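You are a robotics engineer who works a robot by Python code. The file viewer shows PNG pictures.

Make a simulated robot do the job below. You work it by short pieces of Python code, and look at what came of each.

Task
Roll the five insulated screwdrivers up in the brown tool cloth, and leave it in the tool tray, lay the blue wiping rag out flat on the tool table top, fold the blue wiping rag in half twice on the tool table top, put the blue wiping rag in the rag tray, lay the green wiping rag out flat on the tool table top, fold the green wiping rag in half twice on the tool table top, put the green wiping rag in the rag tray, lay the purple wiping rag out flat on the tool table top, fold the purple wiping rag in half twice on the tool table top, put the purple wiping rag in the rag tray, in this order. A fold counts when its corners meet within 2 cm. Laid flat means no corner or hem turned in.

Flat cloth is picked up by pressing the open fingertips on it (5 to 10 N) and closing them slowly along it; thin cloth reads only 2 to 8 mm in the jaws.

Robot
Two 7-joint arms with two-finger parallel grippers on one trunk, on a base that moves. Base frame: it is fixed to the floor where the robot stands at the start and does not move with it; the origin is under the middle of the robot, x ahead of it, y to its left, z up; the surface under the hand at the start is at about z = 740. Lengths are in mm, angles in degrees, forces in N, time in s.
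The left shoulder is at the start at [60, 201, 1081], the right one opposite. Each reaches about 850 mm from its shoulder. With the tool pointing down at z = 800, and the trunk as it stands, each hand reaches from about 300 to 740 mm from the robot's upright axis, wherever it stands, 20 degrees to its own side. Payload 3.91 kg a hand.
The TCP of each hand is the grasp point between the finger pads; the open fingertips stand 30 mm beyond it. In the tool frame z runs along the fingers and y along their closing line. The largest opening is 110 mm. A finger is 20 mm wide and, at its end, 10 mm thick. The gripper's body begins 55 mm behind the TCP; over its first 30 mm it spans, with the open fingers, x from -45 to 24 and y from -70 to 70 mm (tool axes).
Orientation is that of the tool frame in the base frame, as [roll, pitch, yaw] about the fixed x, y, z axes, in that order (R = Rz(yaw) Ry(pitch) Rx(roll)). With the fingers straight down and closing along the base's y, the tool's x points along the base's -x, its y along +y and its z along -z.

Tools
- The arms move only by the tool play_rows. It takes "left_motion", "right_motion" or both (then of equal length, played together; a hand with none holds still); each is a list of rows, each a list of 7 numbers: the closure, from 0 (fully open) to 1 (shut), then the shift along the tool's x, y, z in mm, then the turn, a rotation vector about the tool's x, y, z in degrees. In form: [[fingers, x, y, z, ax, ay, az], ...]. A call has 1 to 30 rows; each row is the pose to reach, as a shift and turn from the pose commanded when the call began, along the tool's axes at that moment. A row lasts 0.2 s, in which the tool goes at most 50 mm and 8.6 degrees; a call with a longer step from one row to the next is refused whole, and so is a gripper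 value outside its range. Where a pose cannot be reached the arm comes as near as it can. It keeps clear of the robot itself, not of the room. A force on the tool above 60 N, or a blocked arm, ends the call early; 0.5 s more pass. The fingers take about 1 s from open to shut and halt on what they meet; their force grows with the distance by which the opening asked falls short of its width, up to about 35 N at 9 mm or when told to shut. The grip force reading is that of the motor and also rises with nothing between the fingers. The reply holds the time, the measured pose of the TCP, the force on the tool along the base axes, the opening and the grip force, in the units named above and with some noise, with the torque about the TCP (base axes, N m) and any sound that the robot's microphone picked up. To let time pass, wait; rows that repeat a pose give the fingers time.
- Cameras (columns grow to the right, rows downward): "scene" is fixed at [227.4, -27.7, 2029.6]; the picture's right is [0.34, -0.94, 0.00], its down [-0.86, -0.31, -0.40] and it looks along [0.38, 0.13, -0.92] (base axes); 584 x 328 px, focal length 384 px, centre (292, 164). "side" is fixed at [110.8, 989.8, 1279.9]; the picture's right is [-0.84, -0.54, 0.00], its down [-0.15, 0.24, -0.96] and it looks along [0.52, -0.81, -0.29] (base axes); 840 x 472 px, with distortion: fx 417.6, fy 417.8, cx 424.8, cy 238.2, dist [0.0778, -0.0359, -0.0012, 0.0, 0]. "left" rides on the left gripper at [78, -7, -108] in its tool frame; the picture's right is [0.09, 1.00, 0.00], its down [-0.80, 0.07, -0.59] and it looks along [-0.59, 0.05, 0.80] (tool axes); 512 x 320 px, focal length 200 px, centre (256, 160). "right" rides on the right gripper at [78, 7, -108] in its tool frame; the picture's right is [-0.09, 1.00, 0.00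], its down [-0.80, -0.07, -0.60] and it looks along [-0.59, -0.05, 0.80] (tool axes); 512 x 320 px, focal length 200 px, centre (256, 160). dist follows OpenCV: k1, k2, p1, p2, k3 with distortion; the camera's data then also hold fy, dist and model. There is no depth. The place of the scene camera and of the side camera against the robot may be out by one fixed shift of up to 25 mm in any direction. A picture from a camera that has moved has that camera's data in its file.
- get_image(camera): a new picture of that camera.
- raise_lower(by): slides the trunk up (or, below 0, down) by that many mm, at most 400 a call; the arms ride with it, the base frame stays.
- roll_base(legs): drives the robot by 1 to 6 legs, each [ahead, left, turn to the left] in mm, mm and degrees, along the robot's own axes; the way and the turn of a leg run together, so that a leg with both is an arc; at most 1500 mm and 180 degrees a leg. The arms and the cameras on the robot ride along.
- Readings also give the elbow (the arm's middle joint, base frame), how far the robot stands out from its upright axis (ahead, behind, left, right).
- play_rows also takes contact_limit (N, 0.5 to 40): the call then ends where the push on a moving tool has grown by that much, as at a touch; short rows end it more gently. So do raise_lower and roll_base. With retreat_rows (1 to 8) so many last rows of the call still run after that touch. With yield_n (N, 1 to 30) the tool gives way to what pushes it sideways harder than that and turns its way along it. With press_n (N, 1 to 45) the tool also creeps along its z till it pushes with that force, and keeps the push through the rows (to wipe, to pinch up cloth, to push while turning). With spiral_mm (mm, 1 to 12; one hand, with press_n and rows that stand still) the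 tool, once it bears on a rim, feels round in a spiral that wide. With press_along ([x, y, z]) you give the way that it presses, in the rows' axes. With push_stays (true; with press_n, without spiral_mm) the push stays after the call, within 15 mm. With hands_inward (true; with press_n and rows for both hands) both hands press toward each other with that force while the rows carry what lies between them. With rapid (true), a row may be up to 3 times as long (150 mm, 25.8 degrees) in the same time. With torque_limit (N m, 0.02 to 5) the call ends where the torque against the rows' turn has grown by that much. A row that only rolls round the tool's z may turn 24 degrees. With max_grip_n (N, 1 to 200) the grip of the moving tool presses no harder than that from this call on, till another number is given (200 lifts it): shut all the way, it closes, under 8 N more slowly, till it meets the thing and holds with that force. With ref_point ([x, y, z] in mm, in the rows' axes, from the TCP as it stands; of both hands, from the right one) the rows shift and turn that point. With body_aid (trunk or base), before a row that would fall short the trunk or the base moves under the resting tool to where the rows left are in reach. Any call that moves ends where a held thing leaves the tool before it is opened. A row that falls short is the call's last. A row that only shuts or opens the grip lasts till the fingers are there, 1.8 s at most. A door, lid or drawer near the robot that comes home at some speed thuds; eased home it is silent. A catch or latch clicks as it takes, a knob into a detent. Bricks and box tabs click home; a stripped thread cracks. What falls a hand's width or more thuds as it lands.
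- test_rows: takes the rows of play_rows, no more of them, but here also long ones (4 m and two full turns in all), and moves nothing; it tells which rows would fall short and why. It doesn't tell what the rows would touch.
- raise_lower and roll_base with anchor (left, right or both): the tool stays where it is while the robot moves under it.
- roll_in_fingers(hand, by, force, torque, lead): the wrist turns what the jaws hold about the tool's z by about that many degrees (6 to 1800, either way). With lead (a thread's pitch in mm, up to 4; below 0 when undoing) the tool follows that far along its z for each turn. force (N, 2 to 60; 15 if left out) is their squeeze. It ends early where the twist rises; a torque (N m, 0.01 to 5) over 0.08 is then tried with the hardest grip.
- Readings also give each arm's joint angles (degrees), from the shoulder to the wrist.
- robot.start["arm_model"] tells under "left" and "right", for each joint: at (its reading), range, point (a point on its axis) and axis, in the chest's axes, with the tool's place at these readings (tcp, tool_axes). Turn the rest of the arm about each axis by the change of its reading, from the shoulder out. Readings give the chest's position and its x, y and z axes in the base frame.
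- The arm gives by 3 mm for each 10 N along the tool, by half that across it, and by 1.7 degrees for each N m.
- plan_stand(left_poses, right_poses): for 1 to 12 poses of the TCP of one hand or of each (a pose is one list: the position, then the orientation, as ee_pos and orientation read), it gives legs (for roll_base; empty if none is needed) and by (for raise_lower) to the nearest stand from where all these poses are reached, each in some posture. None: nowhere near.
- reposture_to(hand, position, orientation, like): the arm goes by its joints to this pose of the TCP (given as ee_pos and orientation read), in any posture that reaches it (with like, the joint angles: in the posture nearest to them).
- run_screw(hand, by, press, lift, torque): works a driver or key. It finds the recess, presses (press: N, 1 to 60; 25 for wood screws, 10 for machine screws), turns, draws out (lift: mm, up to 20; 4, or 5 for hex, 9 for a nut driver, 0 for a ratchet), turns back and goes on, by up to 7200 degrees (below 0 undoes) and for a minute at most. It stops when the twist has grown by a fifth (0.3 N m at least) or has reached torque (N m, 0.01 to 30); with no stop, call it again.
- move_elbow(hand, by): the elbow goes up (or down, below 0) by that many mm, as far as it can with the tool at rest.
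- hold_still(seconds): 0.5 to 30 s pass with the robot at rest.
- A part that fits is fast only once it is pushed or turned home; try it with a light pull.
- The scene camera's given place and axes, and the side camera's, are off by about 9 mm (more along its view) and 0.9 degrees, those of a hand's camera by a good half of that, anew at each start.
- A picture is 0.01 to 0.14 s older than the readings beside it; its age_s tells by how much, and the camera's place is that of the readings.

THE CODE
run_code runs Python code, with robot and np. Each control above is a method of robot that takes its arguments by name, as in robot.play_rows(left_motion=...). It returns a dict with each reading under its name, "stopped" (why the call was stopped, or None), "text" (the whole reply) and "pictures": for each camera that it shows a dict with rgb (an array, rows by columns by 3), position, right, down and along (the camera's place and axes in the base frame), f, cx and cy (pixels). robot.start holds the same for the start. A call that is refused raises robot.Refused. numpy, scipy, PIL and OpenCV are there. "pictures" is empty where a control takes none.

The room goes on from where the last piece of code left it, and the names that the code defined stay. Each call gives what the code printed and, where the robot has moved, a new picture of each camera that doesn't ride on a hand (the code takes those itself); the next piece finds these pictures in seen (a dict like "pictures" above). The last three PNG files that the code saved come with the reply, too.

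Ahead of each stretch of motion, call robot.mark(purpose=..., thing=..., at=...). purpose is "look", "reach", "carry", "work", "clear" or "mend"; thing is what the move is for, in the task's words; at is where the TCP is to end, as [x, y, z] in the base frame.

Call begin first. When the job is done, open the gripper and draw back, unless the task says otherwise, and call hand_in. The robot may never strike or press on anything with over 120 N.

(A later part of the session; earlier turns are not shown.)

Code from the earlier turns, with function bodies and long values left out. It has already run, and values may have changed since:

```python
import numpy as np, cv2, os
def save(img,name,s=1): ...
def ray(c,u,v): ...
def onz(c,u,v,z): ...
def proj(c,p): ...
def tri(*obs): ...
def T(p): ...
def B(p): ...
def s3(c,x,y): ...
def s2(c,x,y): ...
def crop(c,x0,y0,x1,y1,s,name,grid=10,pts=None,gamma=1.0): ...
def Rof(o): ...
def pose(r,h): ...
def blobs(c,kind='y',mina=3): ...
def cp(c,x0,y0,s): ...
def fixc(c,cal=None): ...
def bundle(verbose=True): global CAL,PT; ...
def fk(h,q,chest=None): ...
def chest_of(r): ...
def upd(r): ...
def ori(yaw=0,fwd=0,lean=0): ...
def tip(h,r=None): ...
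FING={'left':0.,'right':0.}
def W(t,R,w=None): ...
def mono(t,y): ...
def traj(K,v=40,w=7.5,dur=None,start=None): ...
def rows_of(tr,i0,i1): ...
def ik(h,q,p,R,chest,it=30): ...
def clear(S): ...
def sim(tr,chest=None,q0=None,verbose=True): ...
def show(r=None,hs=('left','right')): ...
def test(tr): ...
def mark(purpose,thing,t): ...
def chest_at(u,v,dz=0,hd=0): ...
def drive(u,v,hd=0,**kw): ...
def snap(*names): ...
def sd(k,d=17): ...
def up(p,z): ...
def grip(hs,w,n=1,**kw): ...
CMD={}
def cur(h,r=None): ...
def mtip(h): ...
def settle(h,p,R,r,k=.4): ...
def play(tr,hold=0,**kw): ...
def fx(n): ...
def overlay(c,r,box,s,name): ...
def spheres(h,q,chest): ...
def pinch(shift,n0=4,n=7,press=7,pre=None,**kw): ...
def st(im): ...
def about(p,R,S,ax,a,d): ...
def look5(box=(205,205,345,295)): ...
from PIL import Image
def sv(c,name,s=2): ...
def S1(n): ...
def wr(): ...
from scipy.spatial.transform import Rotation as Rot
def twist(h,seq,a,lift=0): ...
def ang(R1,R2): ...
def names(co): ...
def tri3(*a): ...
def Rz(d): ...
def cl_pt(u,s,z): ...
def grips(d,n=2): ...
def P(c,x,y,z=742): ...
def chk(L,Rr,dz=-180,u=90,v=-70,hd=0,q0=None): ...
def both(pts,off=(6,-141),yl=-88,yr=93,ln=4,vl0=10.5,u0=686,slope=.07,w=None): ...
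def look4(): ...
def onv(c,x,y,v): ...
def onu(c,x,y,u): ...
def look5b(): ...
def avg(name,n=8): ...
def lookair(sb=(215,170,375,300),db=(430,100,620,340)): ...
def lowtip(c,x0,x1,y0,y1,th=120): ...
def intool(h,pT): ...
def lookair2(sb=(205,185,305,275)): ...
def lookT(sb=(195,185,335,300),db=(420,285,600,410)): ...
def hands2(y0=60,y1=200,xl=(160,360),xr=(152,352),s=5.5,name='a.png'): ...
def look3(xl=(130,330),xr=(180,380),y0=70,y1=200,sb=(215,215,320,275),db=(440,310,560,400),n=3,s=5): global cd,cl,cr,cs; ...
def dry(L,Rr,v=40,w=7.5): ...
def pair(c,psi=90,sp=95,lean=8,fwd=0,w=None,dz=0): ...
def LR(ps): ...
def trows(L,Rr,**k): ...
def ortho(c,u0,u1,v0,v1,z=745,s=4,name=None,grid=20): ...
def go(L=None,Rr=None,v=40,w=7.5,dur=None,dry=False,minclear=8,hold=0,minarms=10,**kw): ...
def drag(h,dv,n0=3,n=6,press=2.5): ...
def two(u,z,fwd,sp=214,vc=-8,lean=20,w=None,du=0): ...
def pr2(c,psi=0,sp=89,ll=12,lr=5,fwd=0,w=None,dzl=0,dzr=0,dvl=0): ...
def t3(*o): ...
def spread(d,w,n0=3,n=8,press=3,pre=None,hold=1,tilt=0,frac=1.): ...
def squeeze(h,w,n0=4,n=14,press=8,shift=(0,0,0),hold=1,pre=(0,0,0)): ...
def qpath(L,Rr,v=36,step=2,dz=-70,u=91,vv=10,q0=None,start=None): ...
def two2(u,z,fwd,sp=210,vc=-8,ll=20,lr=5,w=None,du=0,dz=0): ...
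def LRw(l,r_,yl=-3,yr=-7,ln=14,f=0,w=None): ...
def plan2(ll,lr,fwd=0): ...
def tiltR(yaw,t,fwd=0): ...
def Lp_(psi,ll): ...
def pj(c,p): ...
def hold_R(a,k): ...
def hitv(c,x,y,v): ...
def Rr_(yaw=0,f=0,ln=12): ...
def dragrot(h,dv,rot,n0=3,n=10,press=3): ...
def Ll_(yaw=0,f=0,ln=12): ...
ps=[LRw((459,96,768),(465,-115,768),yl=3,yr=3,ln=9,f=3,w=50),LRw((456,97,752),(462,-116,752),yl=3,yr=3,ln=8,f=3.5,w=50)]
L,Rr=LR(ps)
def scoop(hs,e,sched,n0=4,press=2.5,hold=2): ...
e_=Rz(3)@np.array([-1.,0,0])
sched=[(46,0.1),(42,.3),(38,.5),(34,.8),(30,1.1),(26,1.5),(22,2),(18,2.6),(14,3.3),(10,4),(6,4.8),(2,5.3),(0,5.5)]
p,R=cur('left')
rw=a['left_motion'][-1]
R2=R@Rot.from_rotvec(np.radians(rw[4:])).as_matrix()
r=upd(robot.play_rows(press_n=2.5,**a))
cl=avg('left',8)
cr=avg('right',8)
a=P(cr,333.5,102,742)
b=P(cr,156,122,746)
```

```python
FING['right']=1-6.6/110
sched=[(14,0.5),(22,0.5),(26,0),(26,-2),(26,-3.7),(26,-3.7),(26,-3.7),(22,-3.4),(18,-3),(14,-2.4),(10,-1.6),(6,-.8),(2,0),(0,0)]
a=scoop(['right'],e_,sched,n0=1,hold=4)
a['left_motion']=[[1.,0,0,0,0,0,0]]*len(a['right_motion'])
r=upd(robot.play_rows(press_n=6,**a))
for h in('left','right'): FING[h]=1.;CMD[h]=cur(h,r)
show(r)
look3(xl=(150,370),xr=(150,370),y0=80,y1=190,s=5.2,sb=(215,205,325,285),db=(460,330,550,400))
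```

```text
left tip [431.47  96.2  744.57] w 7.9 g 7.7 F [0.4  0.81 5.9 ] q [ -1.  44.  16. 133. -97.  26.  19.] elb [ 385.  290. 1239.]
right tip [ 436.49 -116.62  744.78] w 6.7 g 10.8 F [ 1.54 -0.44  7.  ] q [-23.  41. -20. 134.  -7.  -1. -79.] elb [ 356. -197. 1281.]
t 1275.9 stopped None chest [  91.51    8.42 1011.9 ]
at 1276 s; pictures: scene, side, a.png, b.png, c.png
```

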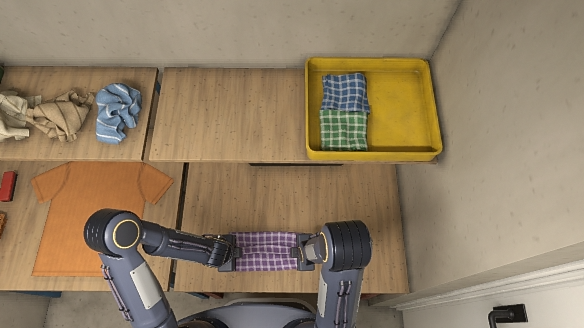

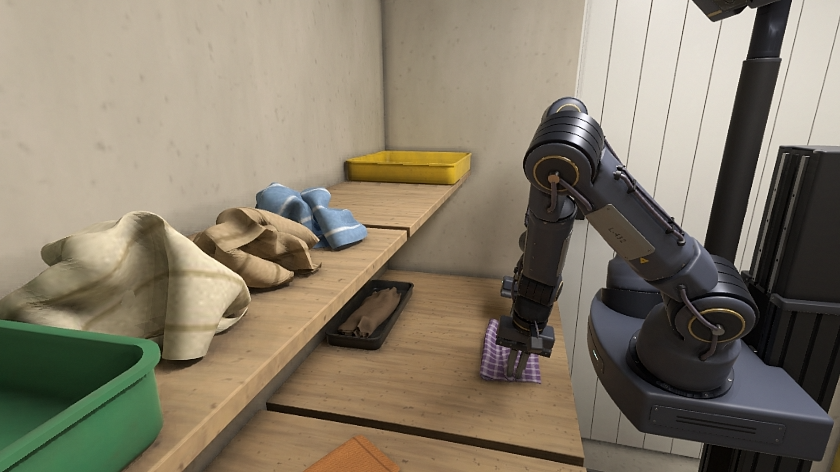

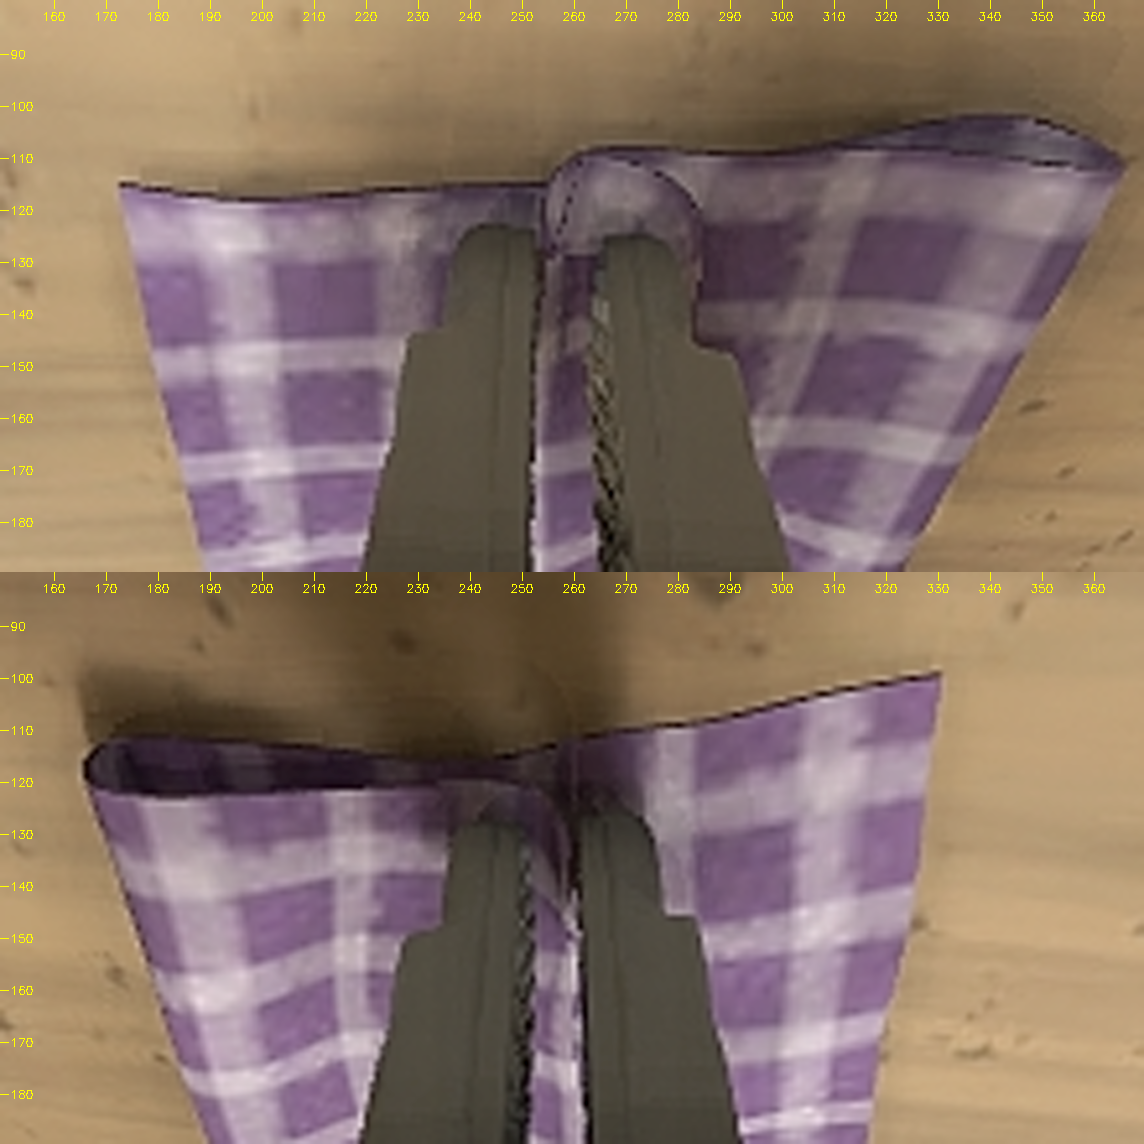

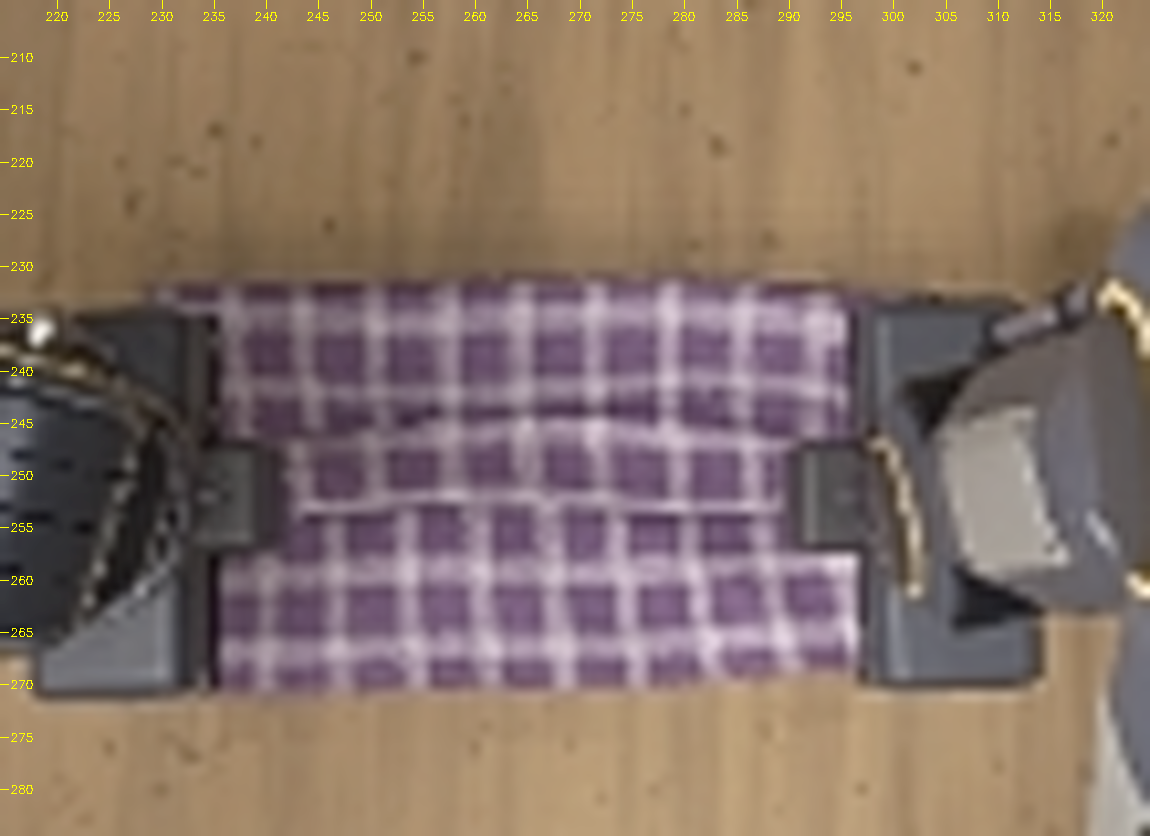

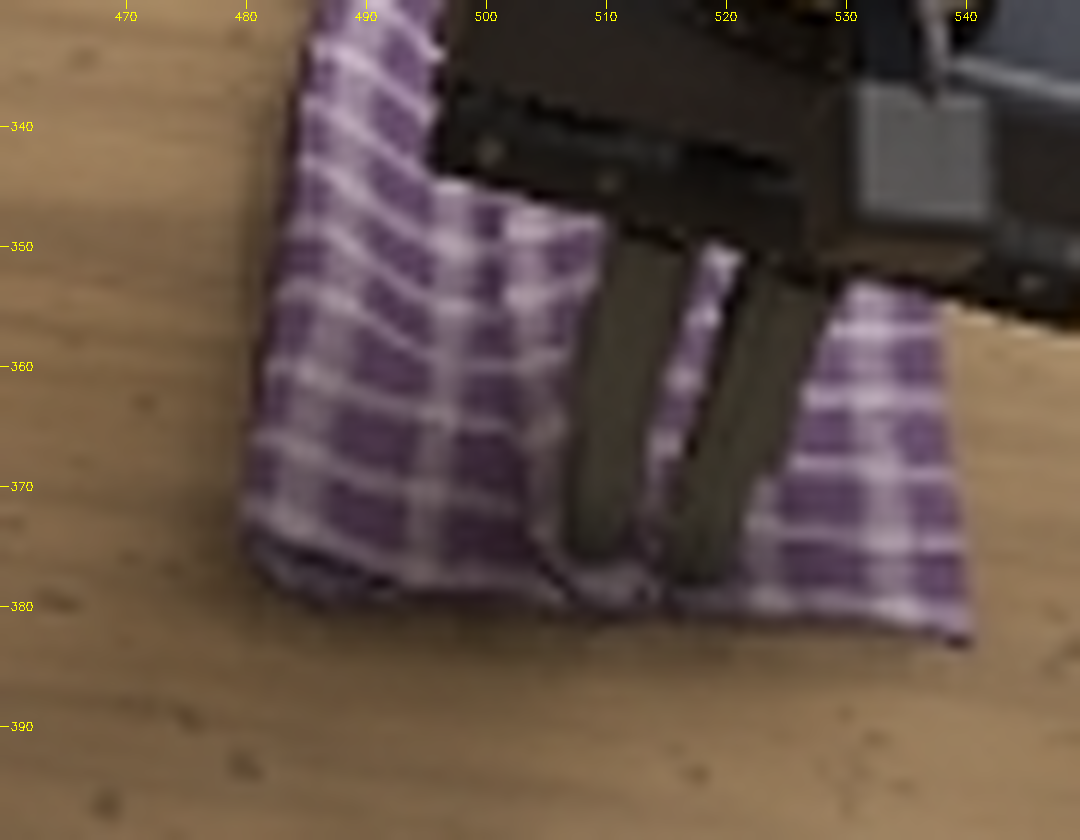

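```python
tl=tip('left');tr_=tip('right')
ps=[LRw(tl+[-1,0,10],tr_+[-1,0,10],yl=3,yr=3,ln=8,f=7,w=0)];L,Rr=LR(ps)
r=go(L,Rr,v=5,hold=2);show(r)
look3(xl=(150,370),xr=(150,370),y0=80,y1=190,s=5.2,sb=(215,205,325,285),db=(460,330,550,400))
```

```text
left tip [430.59  94.31 753.02] w 2.1 g 33.1 F [0.  0.  3.1] q [ -1.  43.  17. 132. -86.  25.   8.] elb [ 378.  297. 1248.]
right tip [ 434.33 -116.91  753.38] w 2.5 g 34.1 F [ 0.53 -0.3   0.3 ] q [-23.  39. -19. 133.  -7.   5. -79.] elb [ 349. -202. 1285.]
t 1277.8 stopped None chest [  91.7     8.35 1011.9 ]
at 1278 s; pictures: scene, side, a.png, b.png, c.png
```

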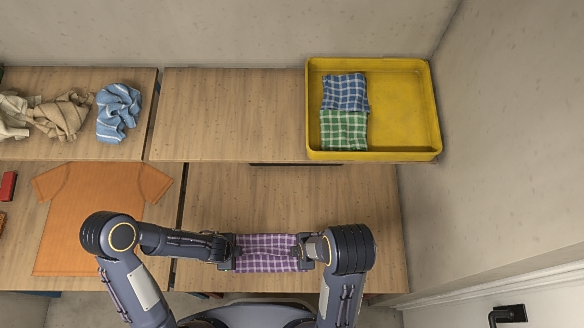

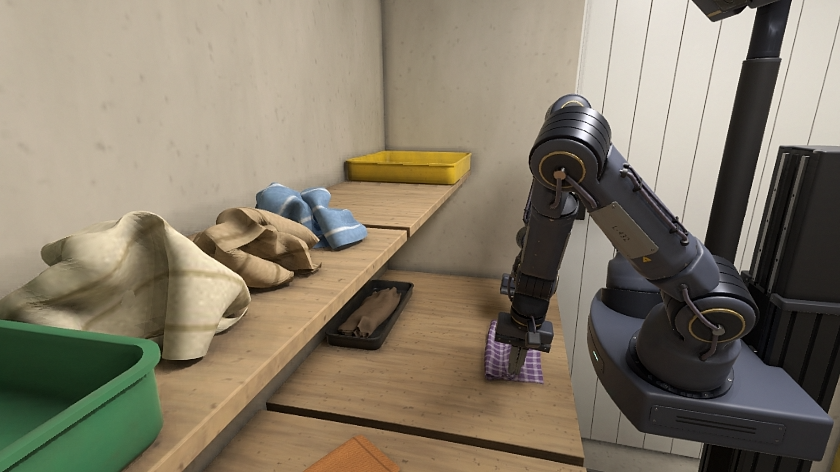

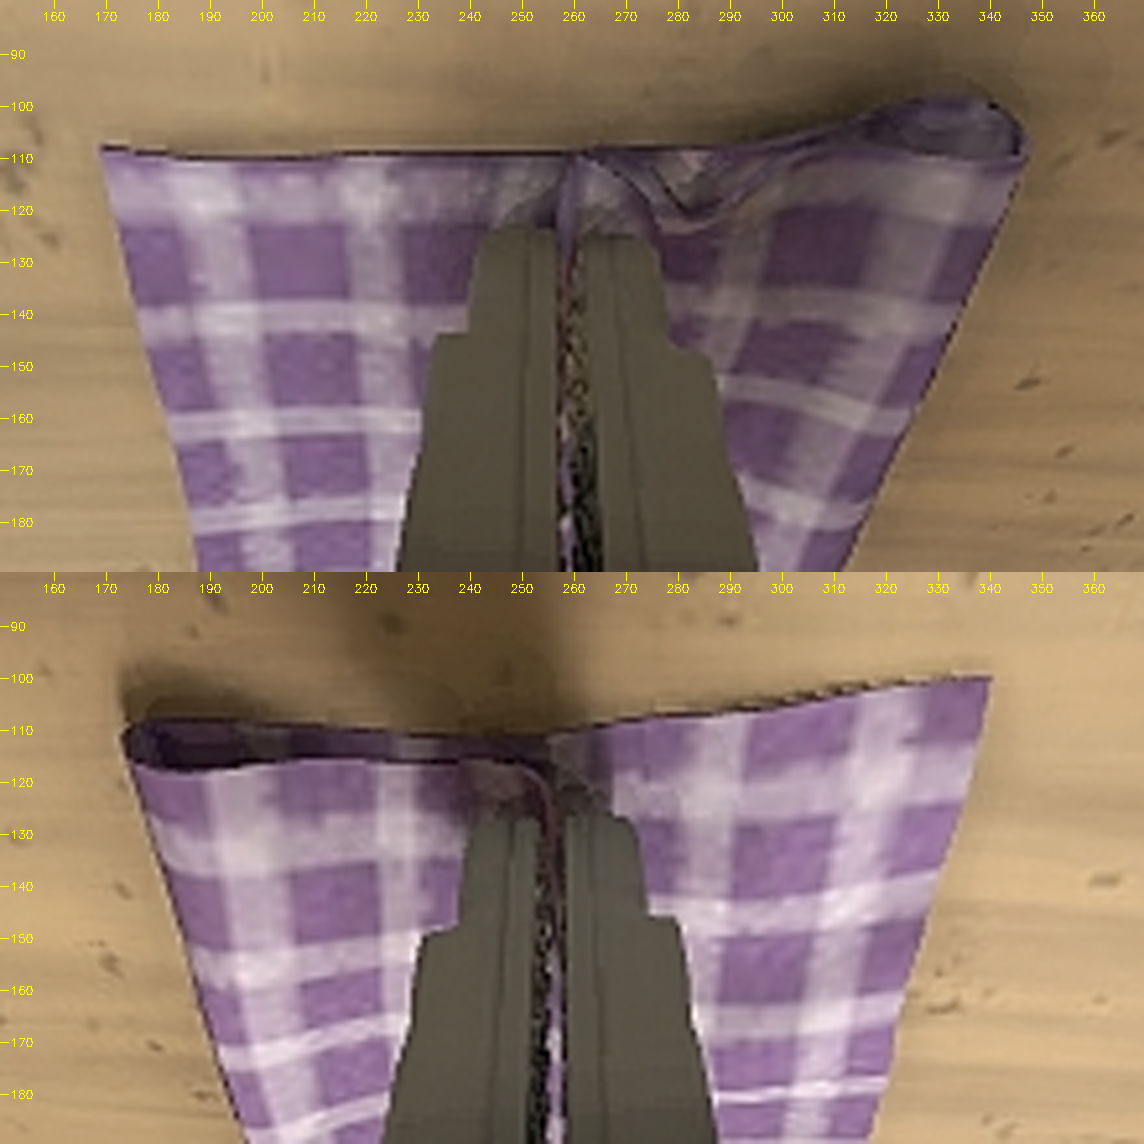

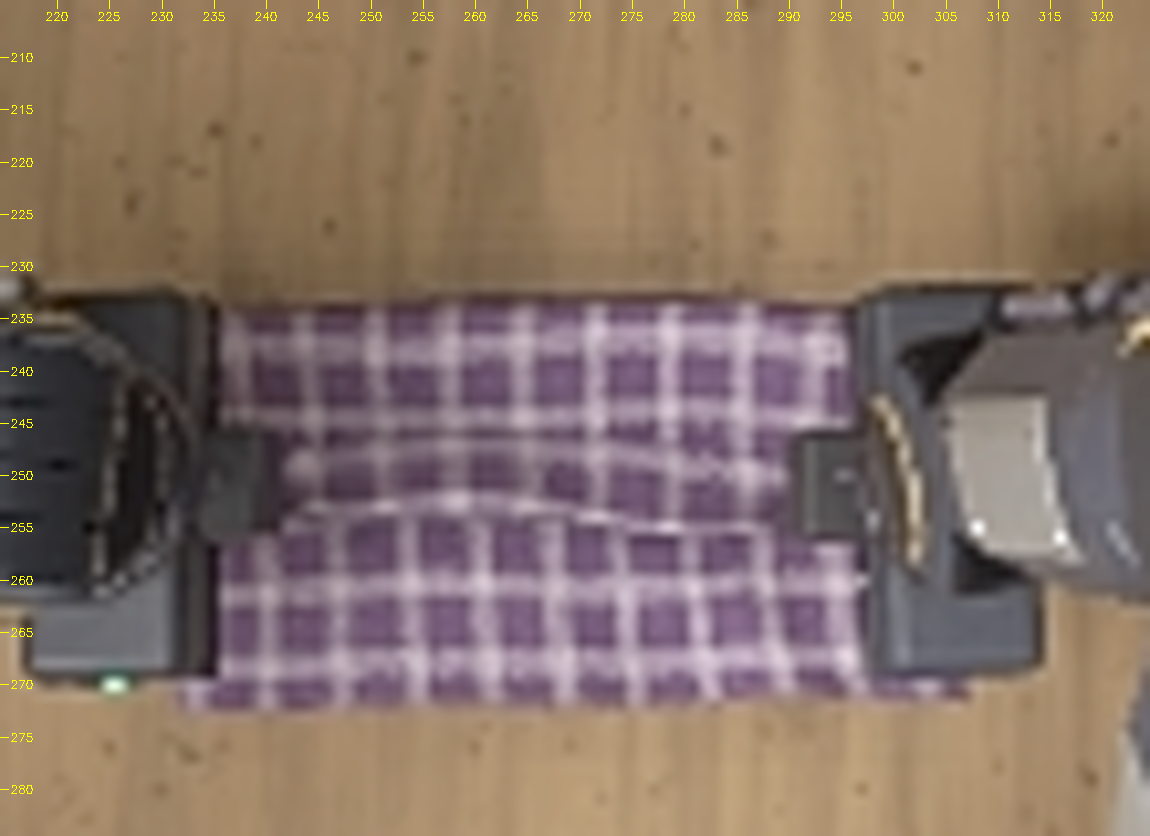

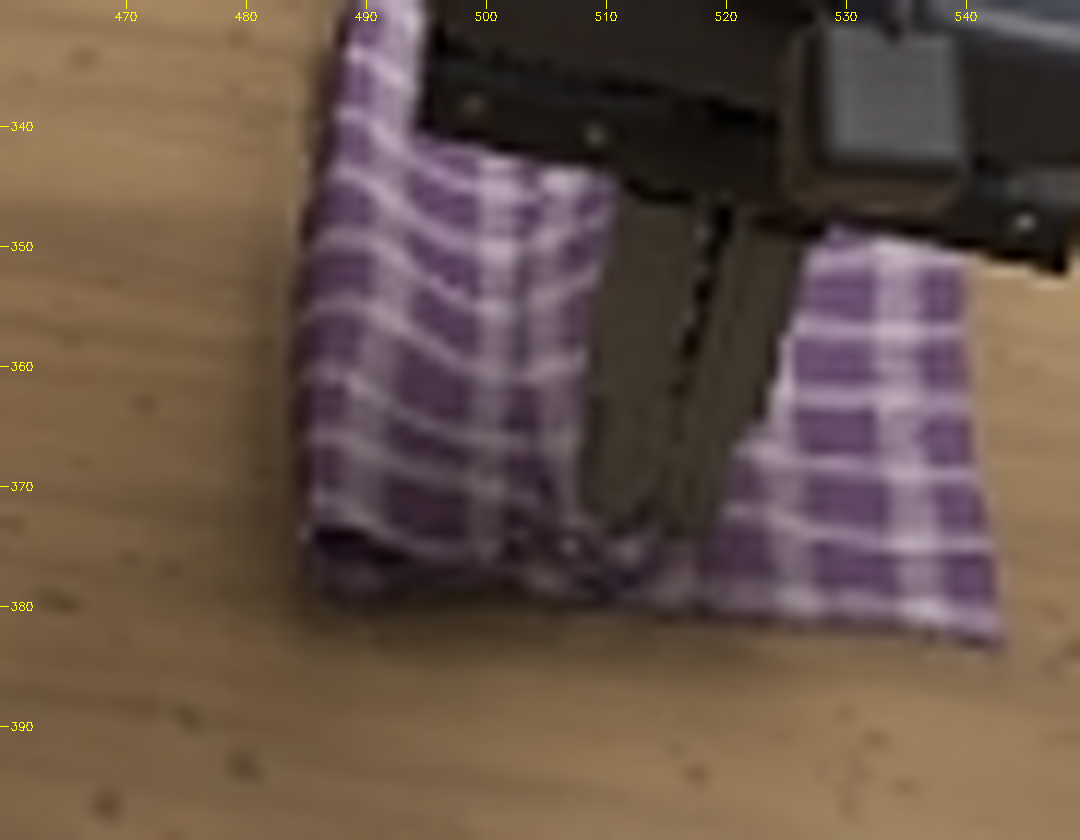

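```python
cl=avg('left',8);cr=avg('right',8);cd=avg('side',6)
crop(cl,240,88,355,148,10,'a.png',grid=5,gamma=.7);crop(cr,165,92,280,152,10,'b.png',grid=5,gamma=.7);crop(cd,480,360,530,390,22,'c.png',grid=5,gamma=.7)
a=P(cl,169,108,742);b=P(cl,347,107,747);print(a,b,np.linalg.norm(a-b))
a=P(cr,340,100,742);b=P(cr,173,112,746);print(a,b,np.linalg.norm(a-b))
print('stripes L',[P(cl,x,112,742)[0] for x in(191,220,251)],[P(cl,x,114,750)[0] for x in(293,328)])
print('stripes R',[P(cr,x,110,742)[0] for x in(319,289,259)],[P(cr,x,119,748)[0] for x in(226,197)])
```

```text
[372.1 108.7 742. ] [496.  120.9 747. ] 124.59955858669802
[ 375.9 -146.6  742. ] [ 498.7 -135.1  746. ] 123.40214746915875
stripes L [np.float64(386.1), np.float64(405.9), np.float64(427.9)] [np.float64(456.2), np.float64(482.0)]
stripes R [np.float64(388.5), np.float64(409.9), np.float64(432.2)] [np.float64(456.8), np.float64(479.9)]
at 1278 s; pictures: a.png, b.png, c.png
```

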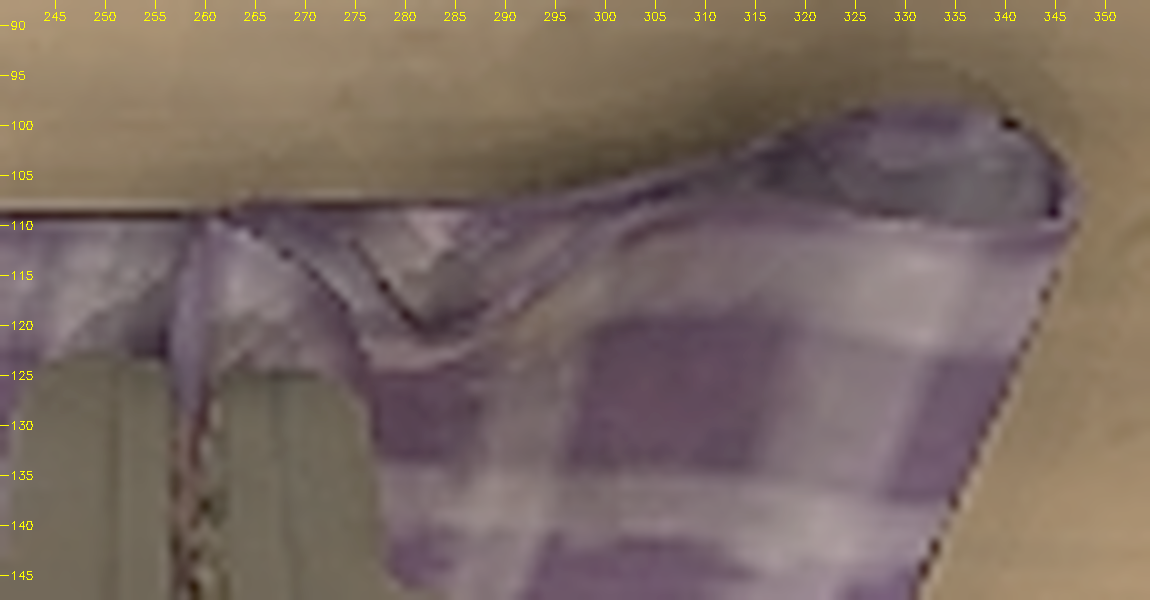

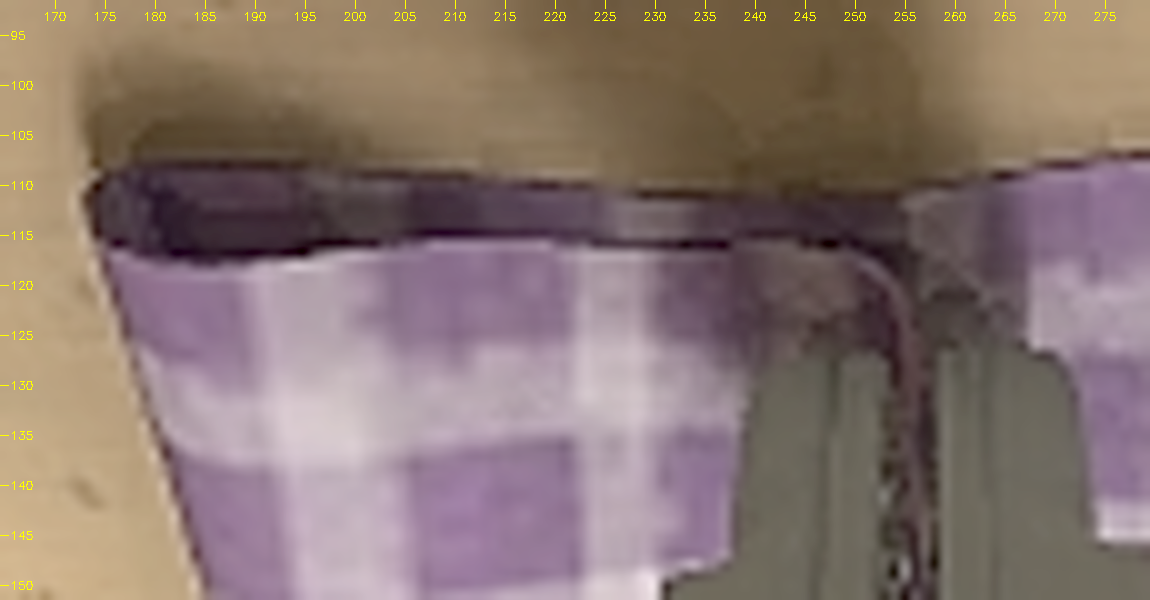

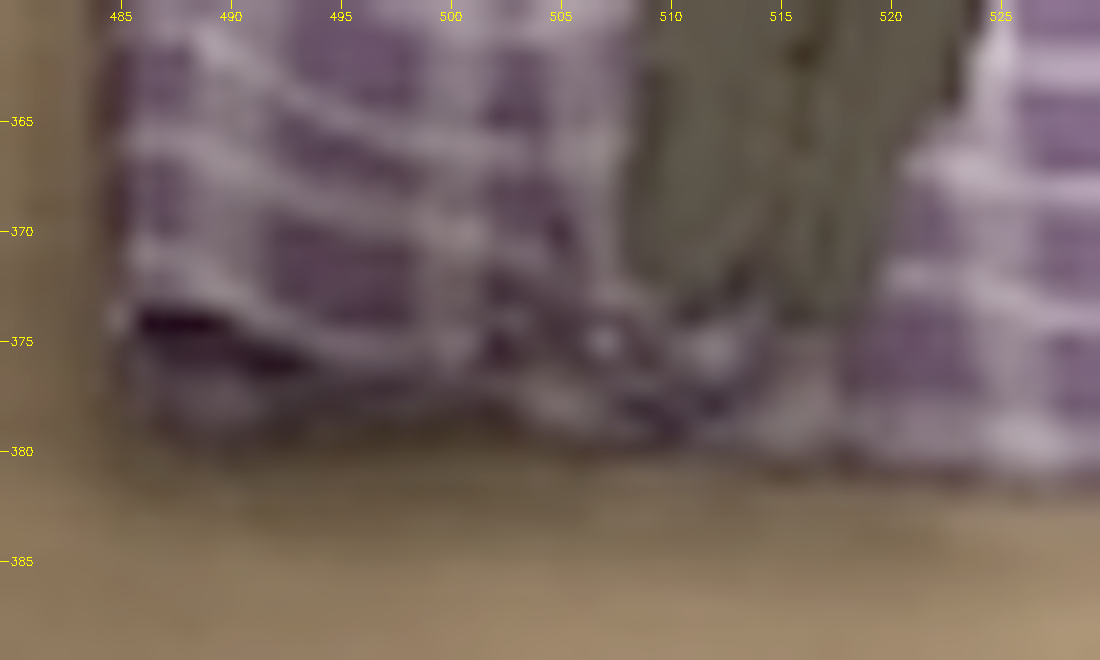

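```python
ps=[LRw((427,94,761),(432.5,-118,760),yl=3,yr=3,ln=9,f=5,w=0),LRw((422,93,756),(430,-119,754),yl=3,yr=3,ln=9,f=3,w=0)];L,Rr=LR(ps)
r=go(L,Rr,v=5,hold=2);show(r);print(r['left_mean force'],r['right_mean force'])
look3(xl=(150,370),xr=(150,370),y0=80,y1=190,s=5.2,sb=(215,205,325,285),db=(470,340,555,400))
```

```text
left tip [423.43  91.86 754.58] w 2.1 g 33.7 F [-0.34  0.54  1.3 ] q [  3.  43.  21. 130. -74.  27.  -3.] elb [ 379.  308. 1240.]
right tip [ 432.81 -118.73  753.69] w 2.5 g 34.6 F [-0.36 -0.4  -0.3 ] q [-19.  39. -16. 130.  -7.  11. -80.] elb [ 352. -212. 1280.]
t 1279.0 stopped None chest [  91.7     8.35 1011.9 ]
[-0.05, 0.35, -0.15] [-0.28, 0.09, -0.43]
at 1279 s; pictures: scene, side, a.png, b.png, c.png
```

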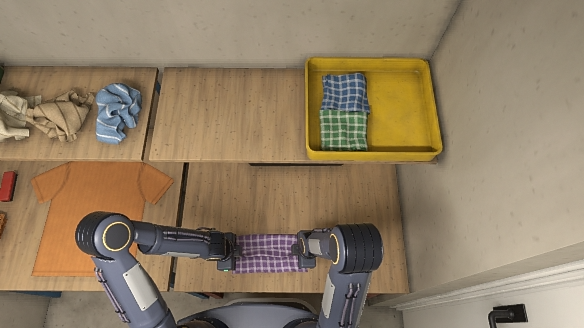

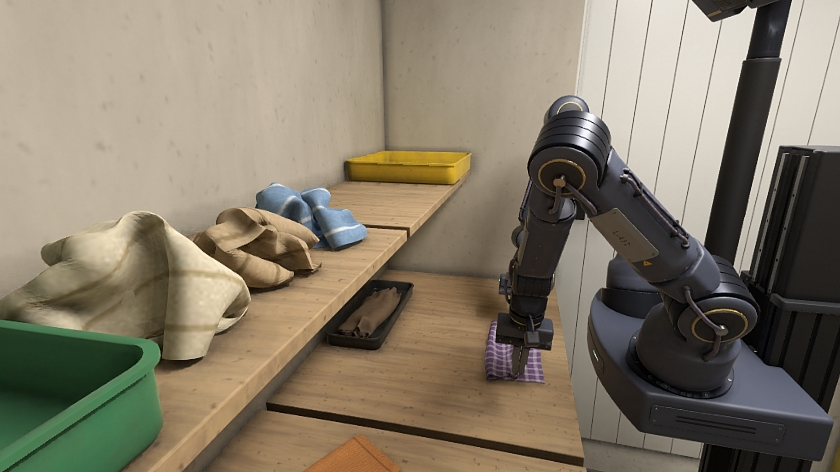

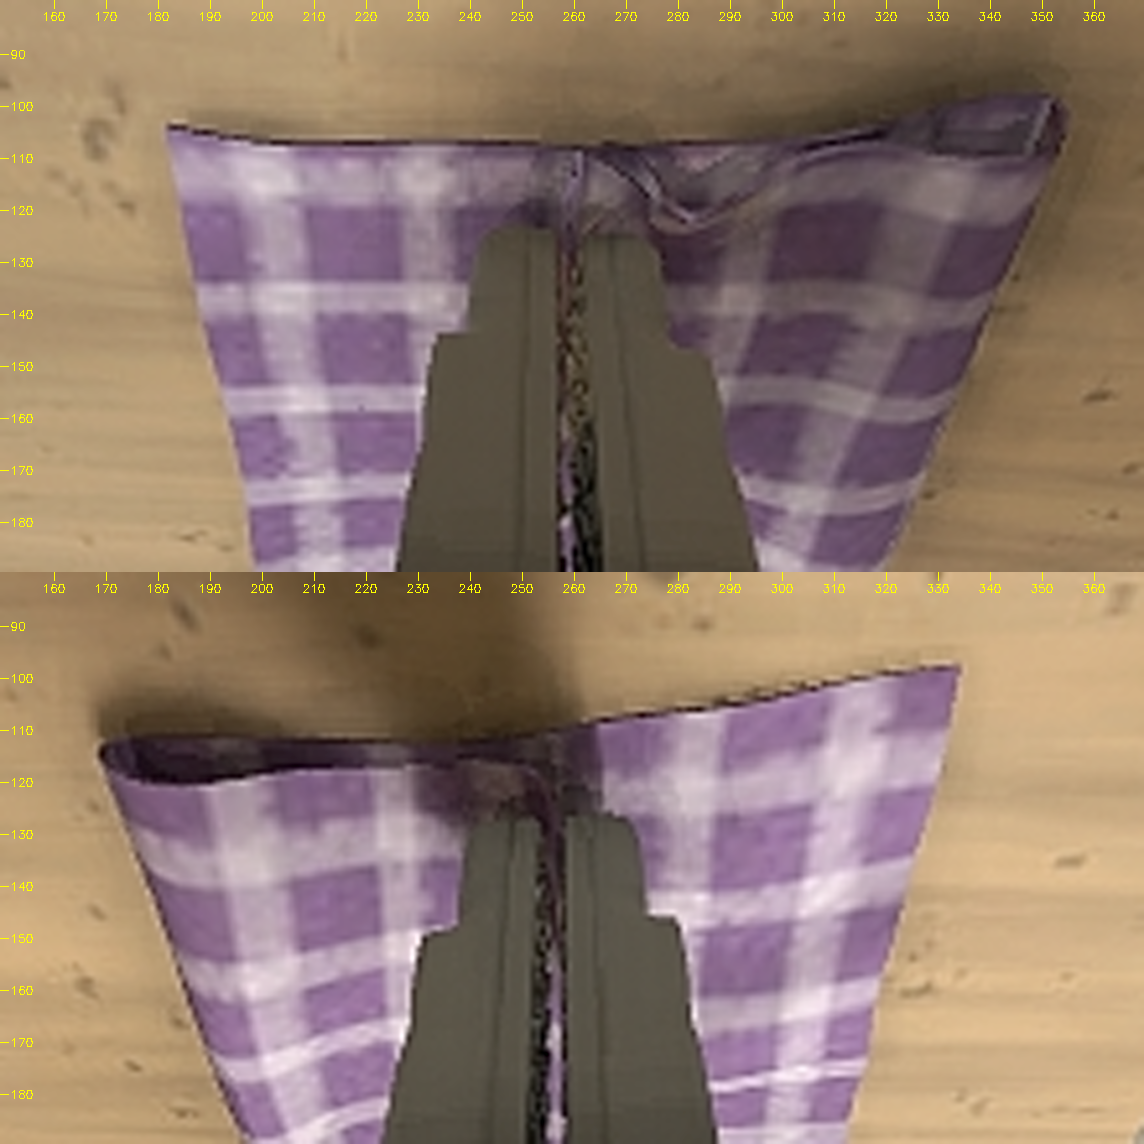

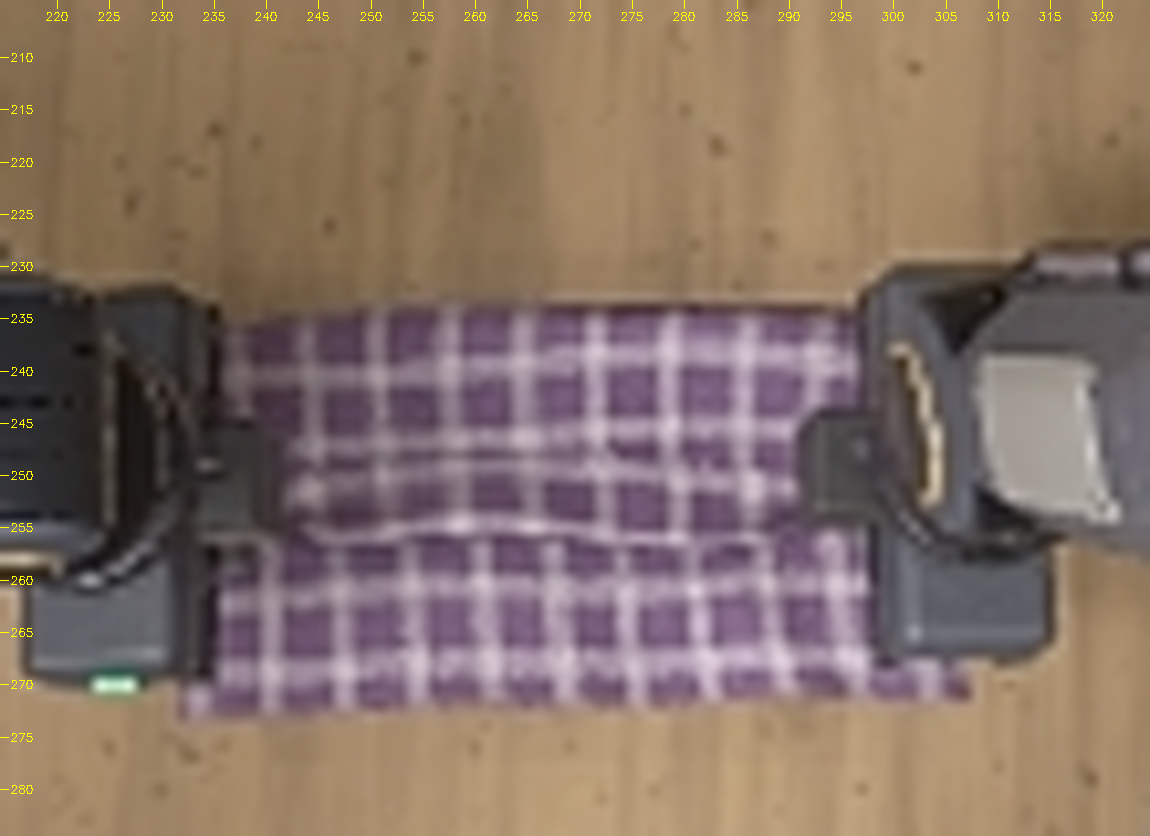

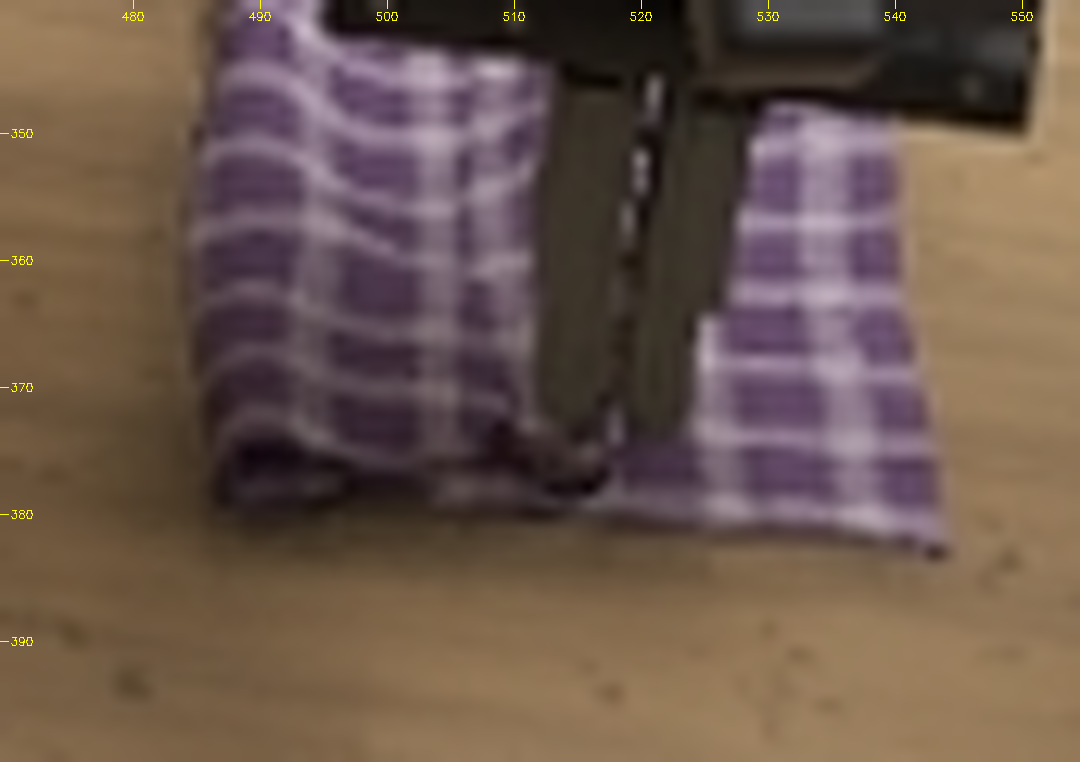

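```python
a=P(cl,182,104,742);b=P(cl,355,103,747);print(a,b,np.linalg.norm(a-b))
a=P(cr,334,98,742);b=P(cr,168.5,114,746);print(a,b,np.linalg.norm(a-b))
print('stripes L',[P(cl,x,112,742)[0] for x in(202,232)],[P(cl,x,114,750)[0] for x in(293,328)])
print('stripes R',[P(cr,x,108,742)[0] for x in(314,284)],[P(cr,x,120,748)[0] for x in(226,197)])
r=grips({'left':20,'right':20},n=2)
ps=[LRw((421,93,776),(429,-119,776),yl=3,yr=3,ln=9,f=2,w=20),LRw((455,82,782),(462,-102,782),yl=2,yr=2,ln=10,w=0)];L,Rr=LR(ps)
r=go(L,Rr,v=14);show(r)
look3(xl=(130,360),xr=(160,390),y0=55,y1=185,s=5,sb=(215,205,325,285),db=(460,320,560,400))
a=ortho(cl,350,520,-160,150,z=745,s=3);b=ortho(cr,350,520,-160,150,z=745,s=3)
Image.fromarray(np.vstack([a,b])).save('b.png')
```

```text
[368.9 105.6 742. ] [487.8 122.7 747. ] 120.2273679325968
[ 375.7 -148.9  742. ] [ 496.8 -139.1  746. ] 121.56171272238643
stripes L [np.float64(382.3), np.float64(403.8)] [np.float64(446.1), np.float64(470.7)]
stripes R [np.float64(388.3), np.float64(410.2)] [np.float64(453.4), np.float64(475.5)]
left tip [454.4   82.44 780.37] w 0.0 g 25.1 F [-0.16 -0.15 -0.1 ] q [ 10.  43.  30. 122. -58.  36. -22.] elb [ 375.  333. 1230.]
right tip [ 460.95 -103.36  781.27] w 0.0 g 24.7 F [-0.79 -0.14  0.2 ] q [-19.  36. -13. 122.  -5.  24. -79.] elb [ 342. -224. 1288.]
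t 1281.7 stopped None chest [  91.7     8.35 1011.9 ]
at 1282 s; pictures: scene, side, a.png, c.png, b.png
```

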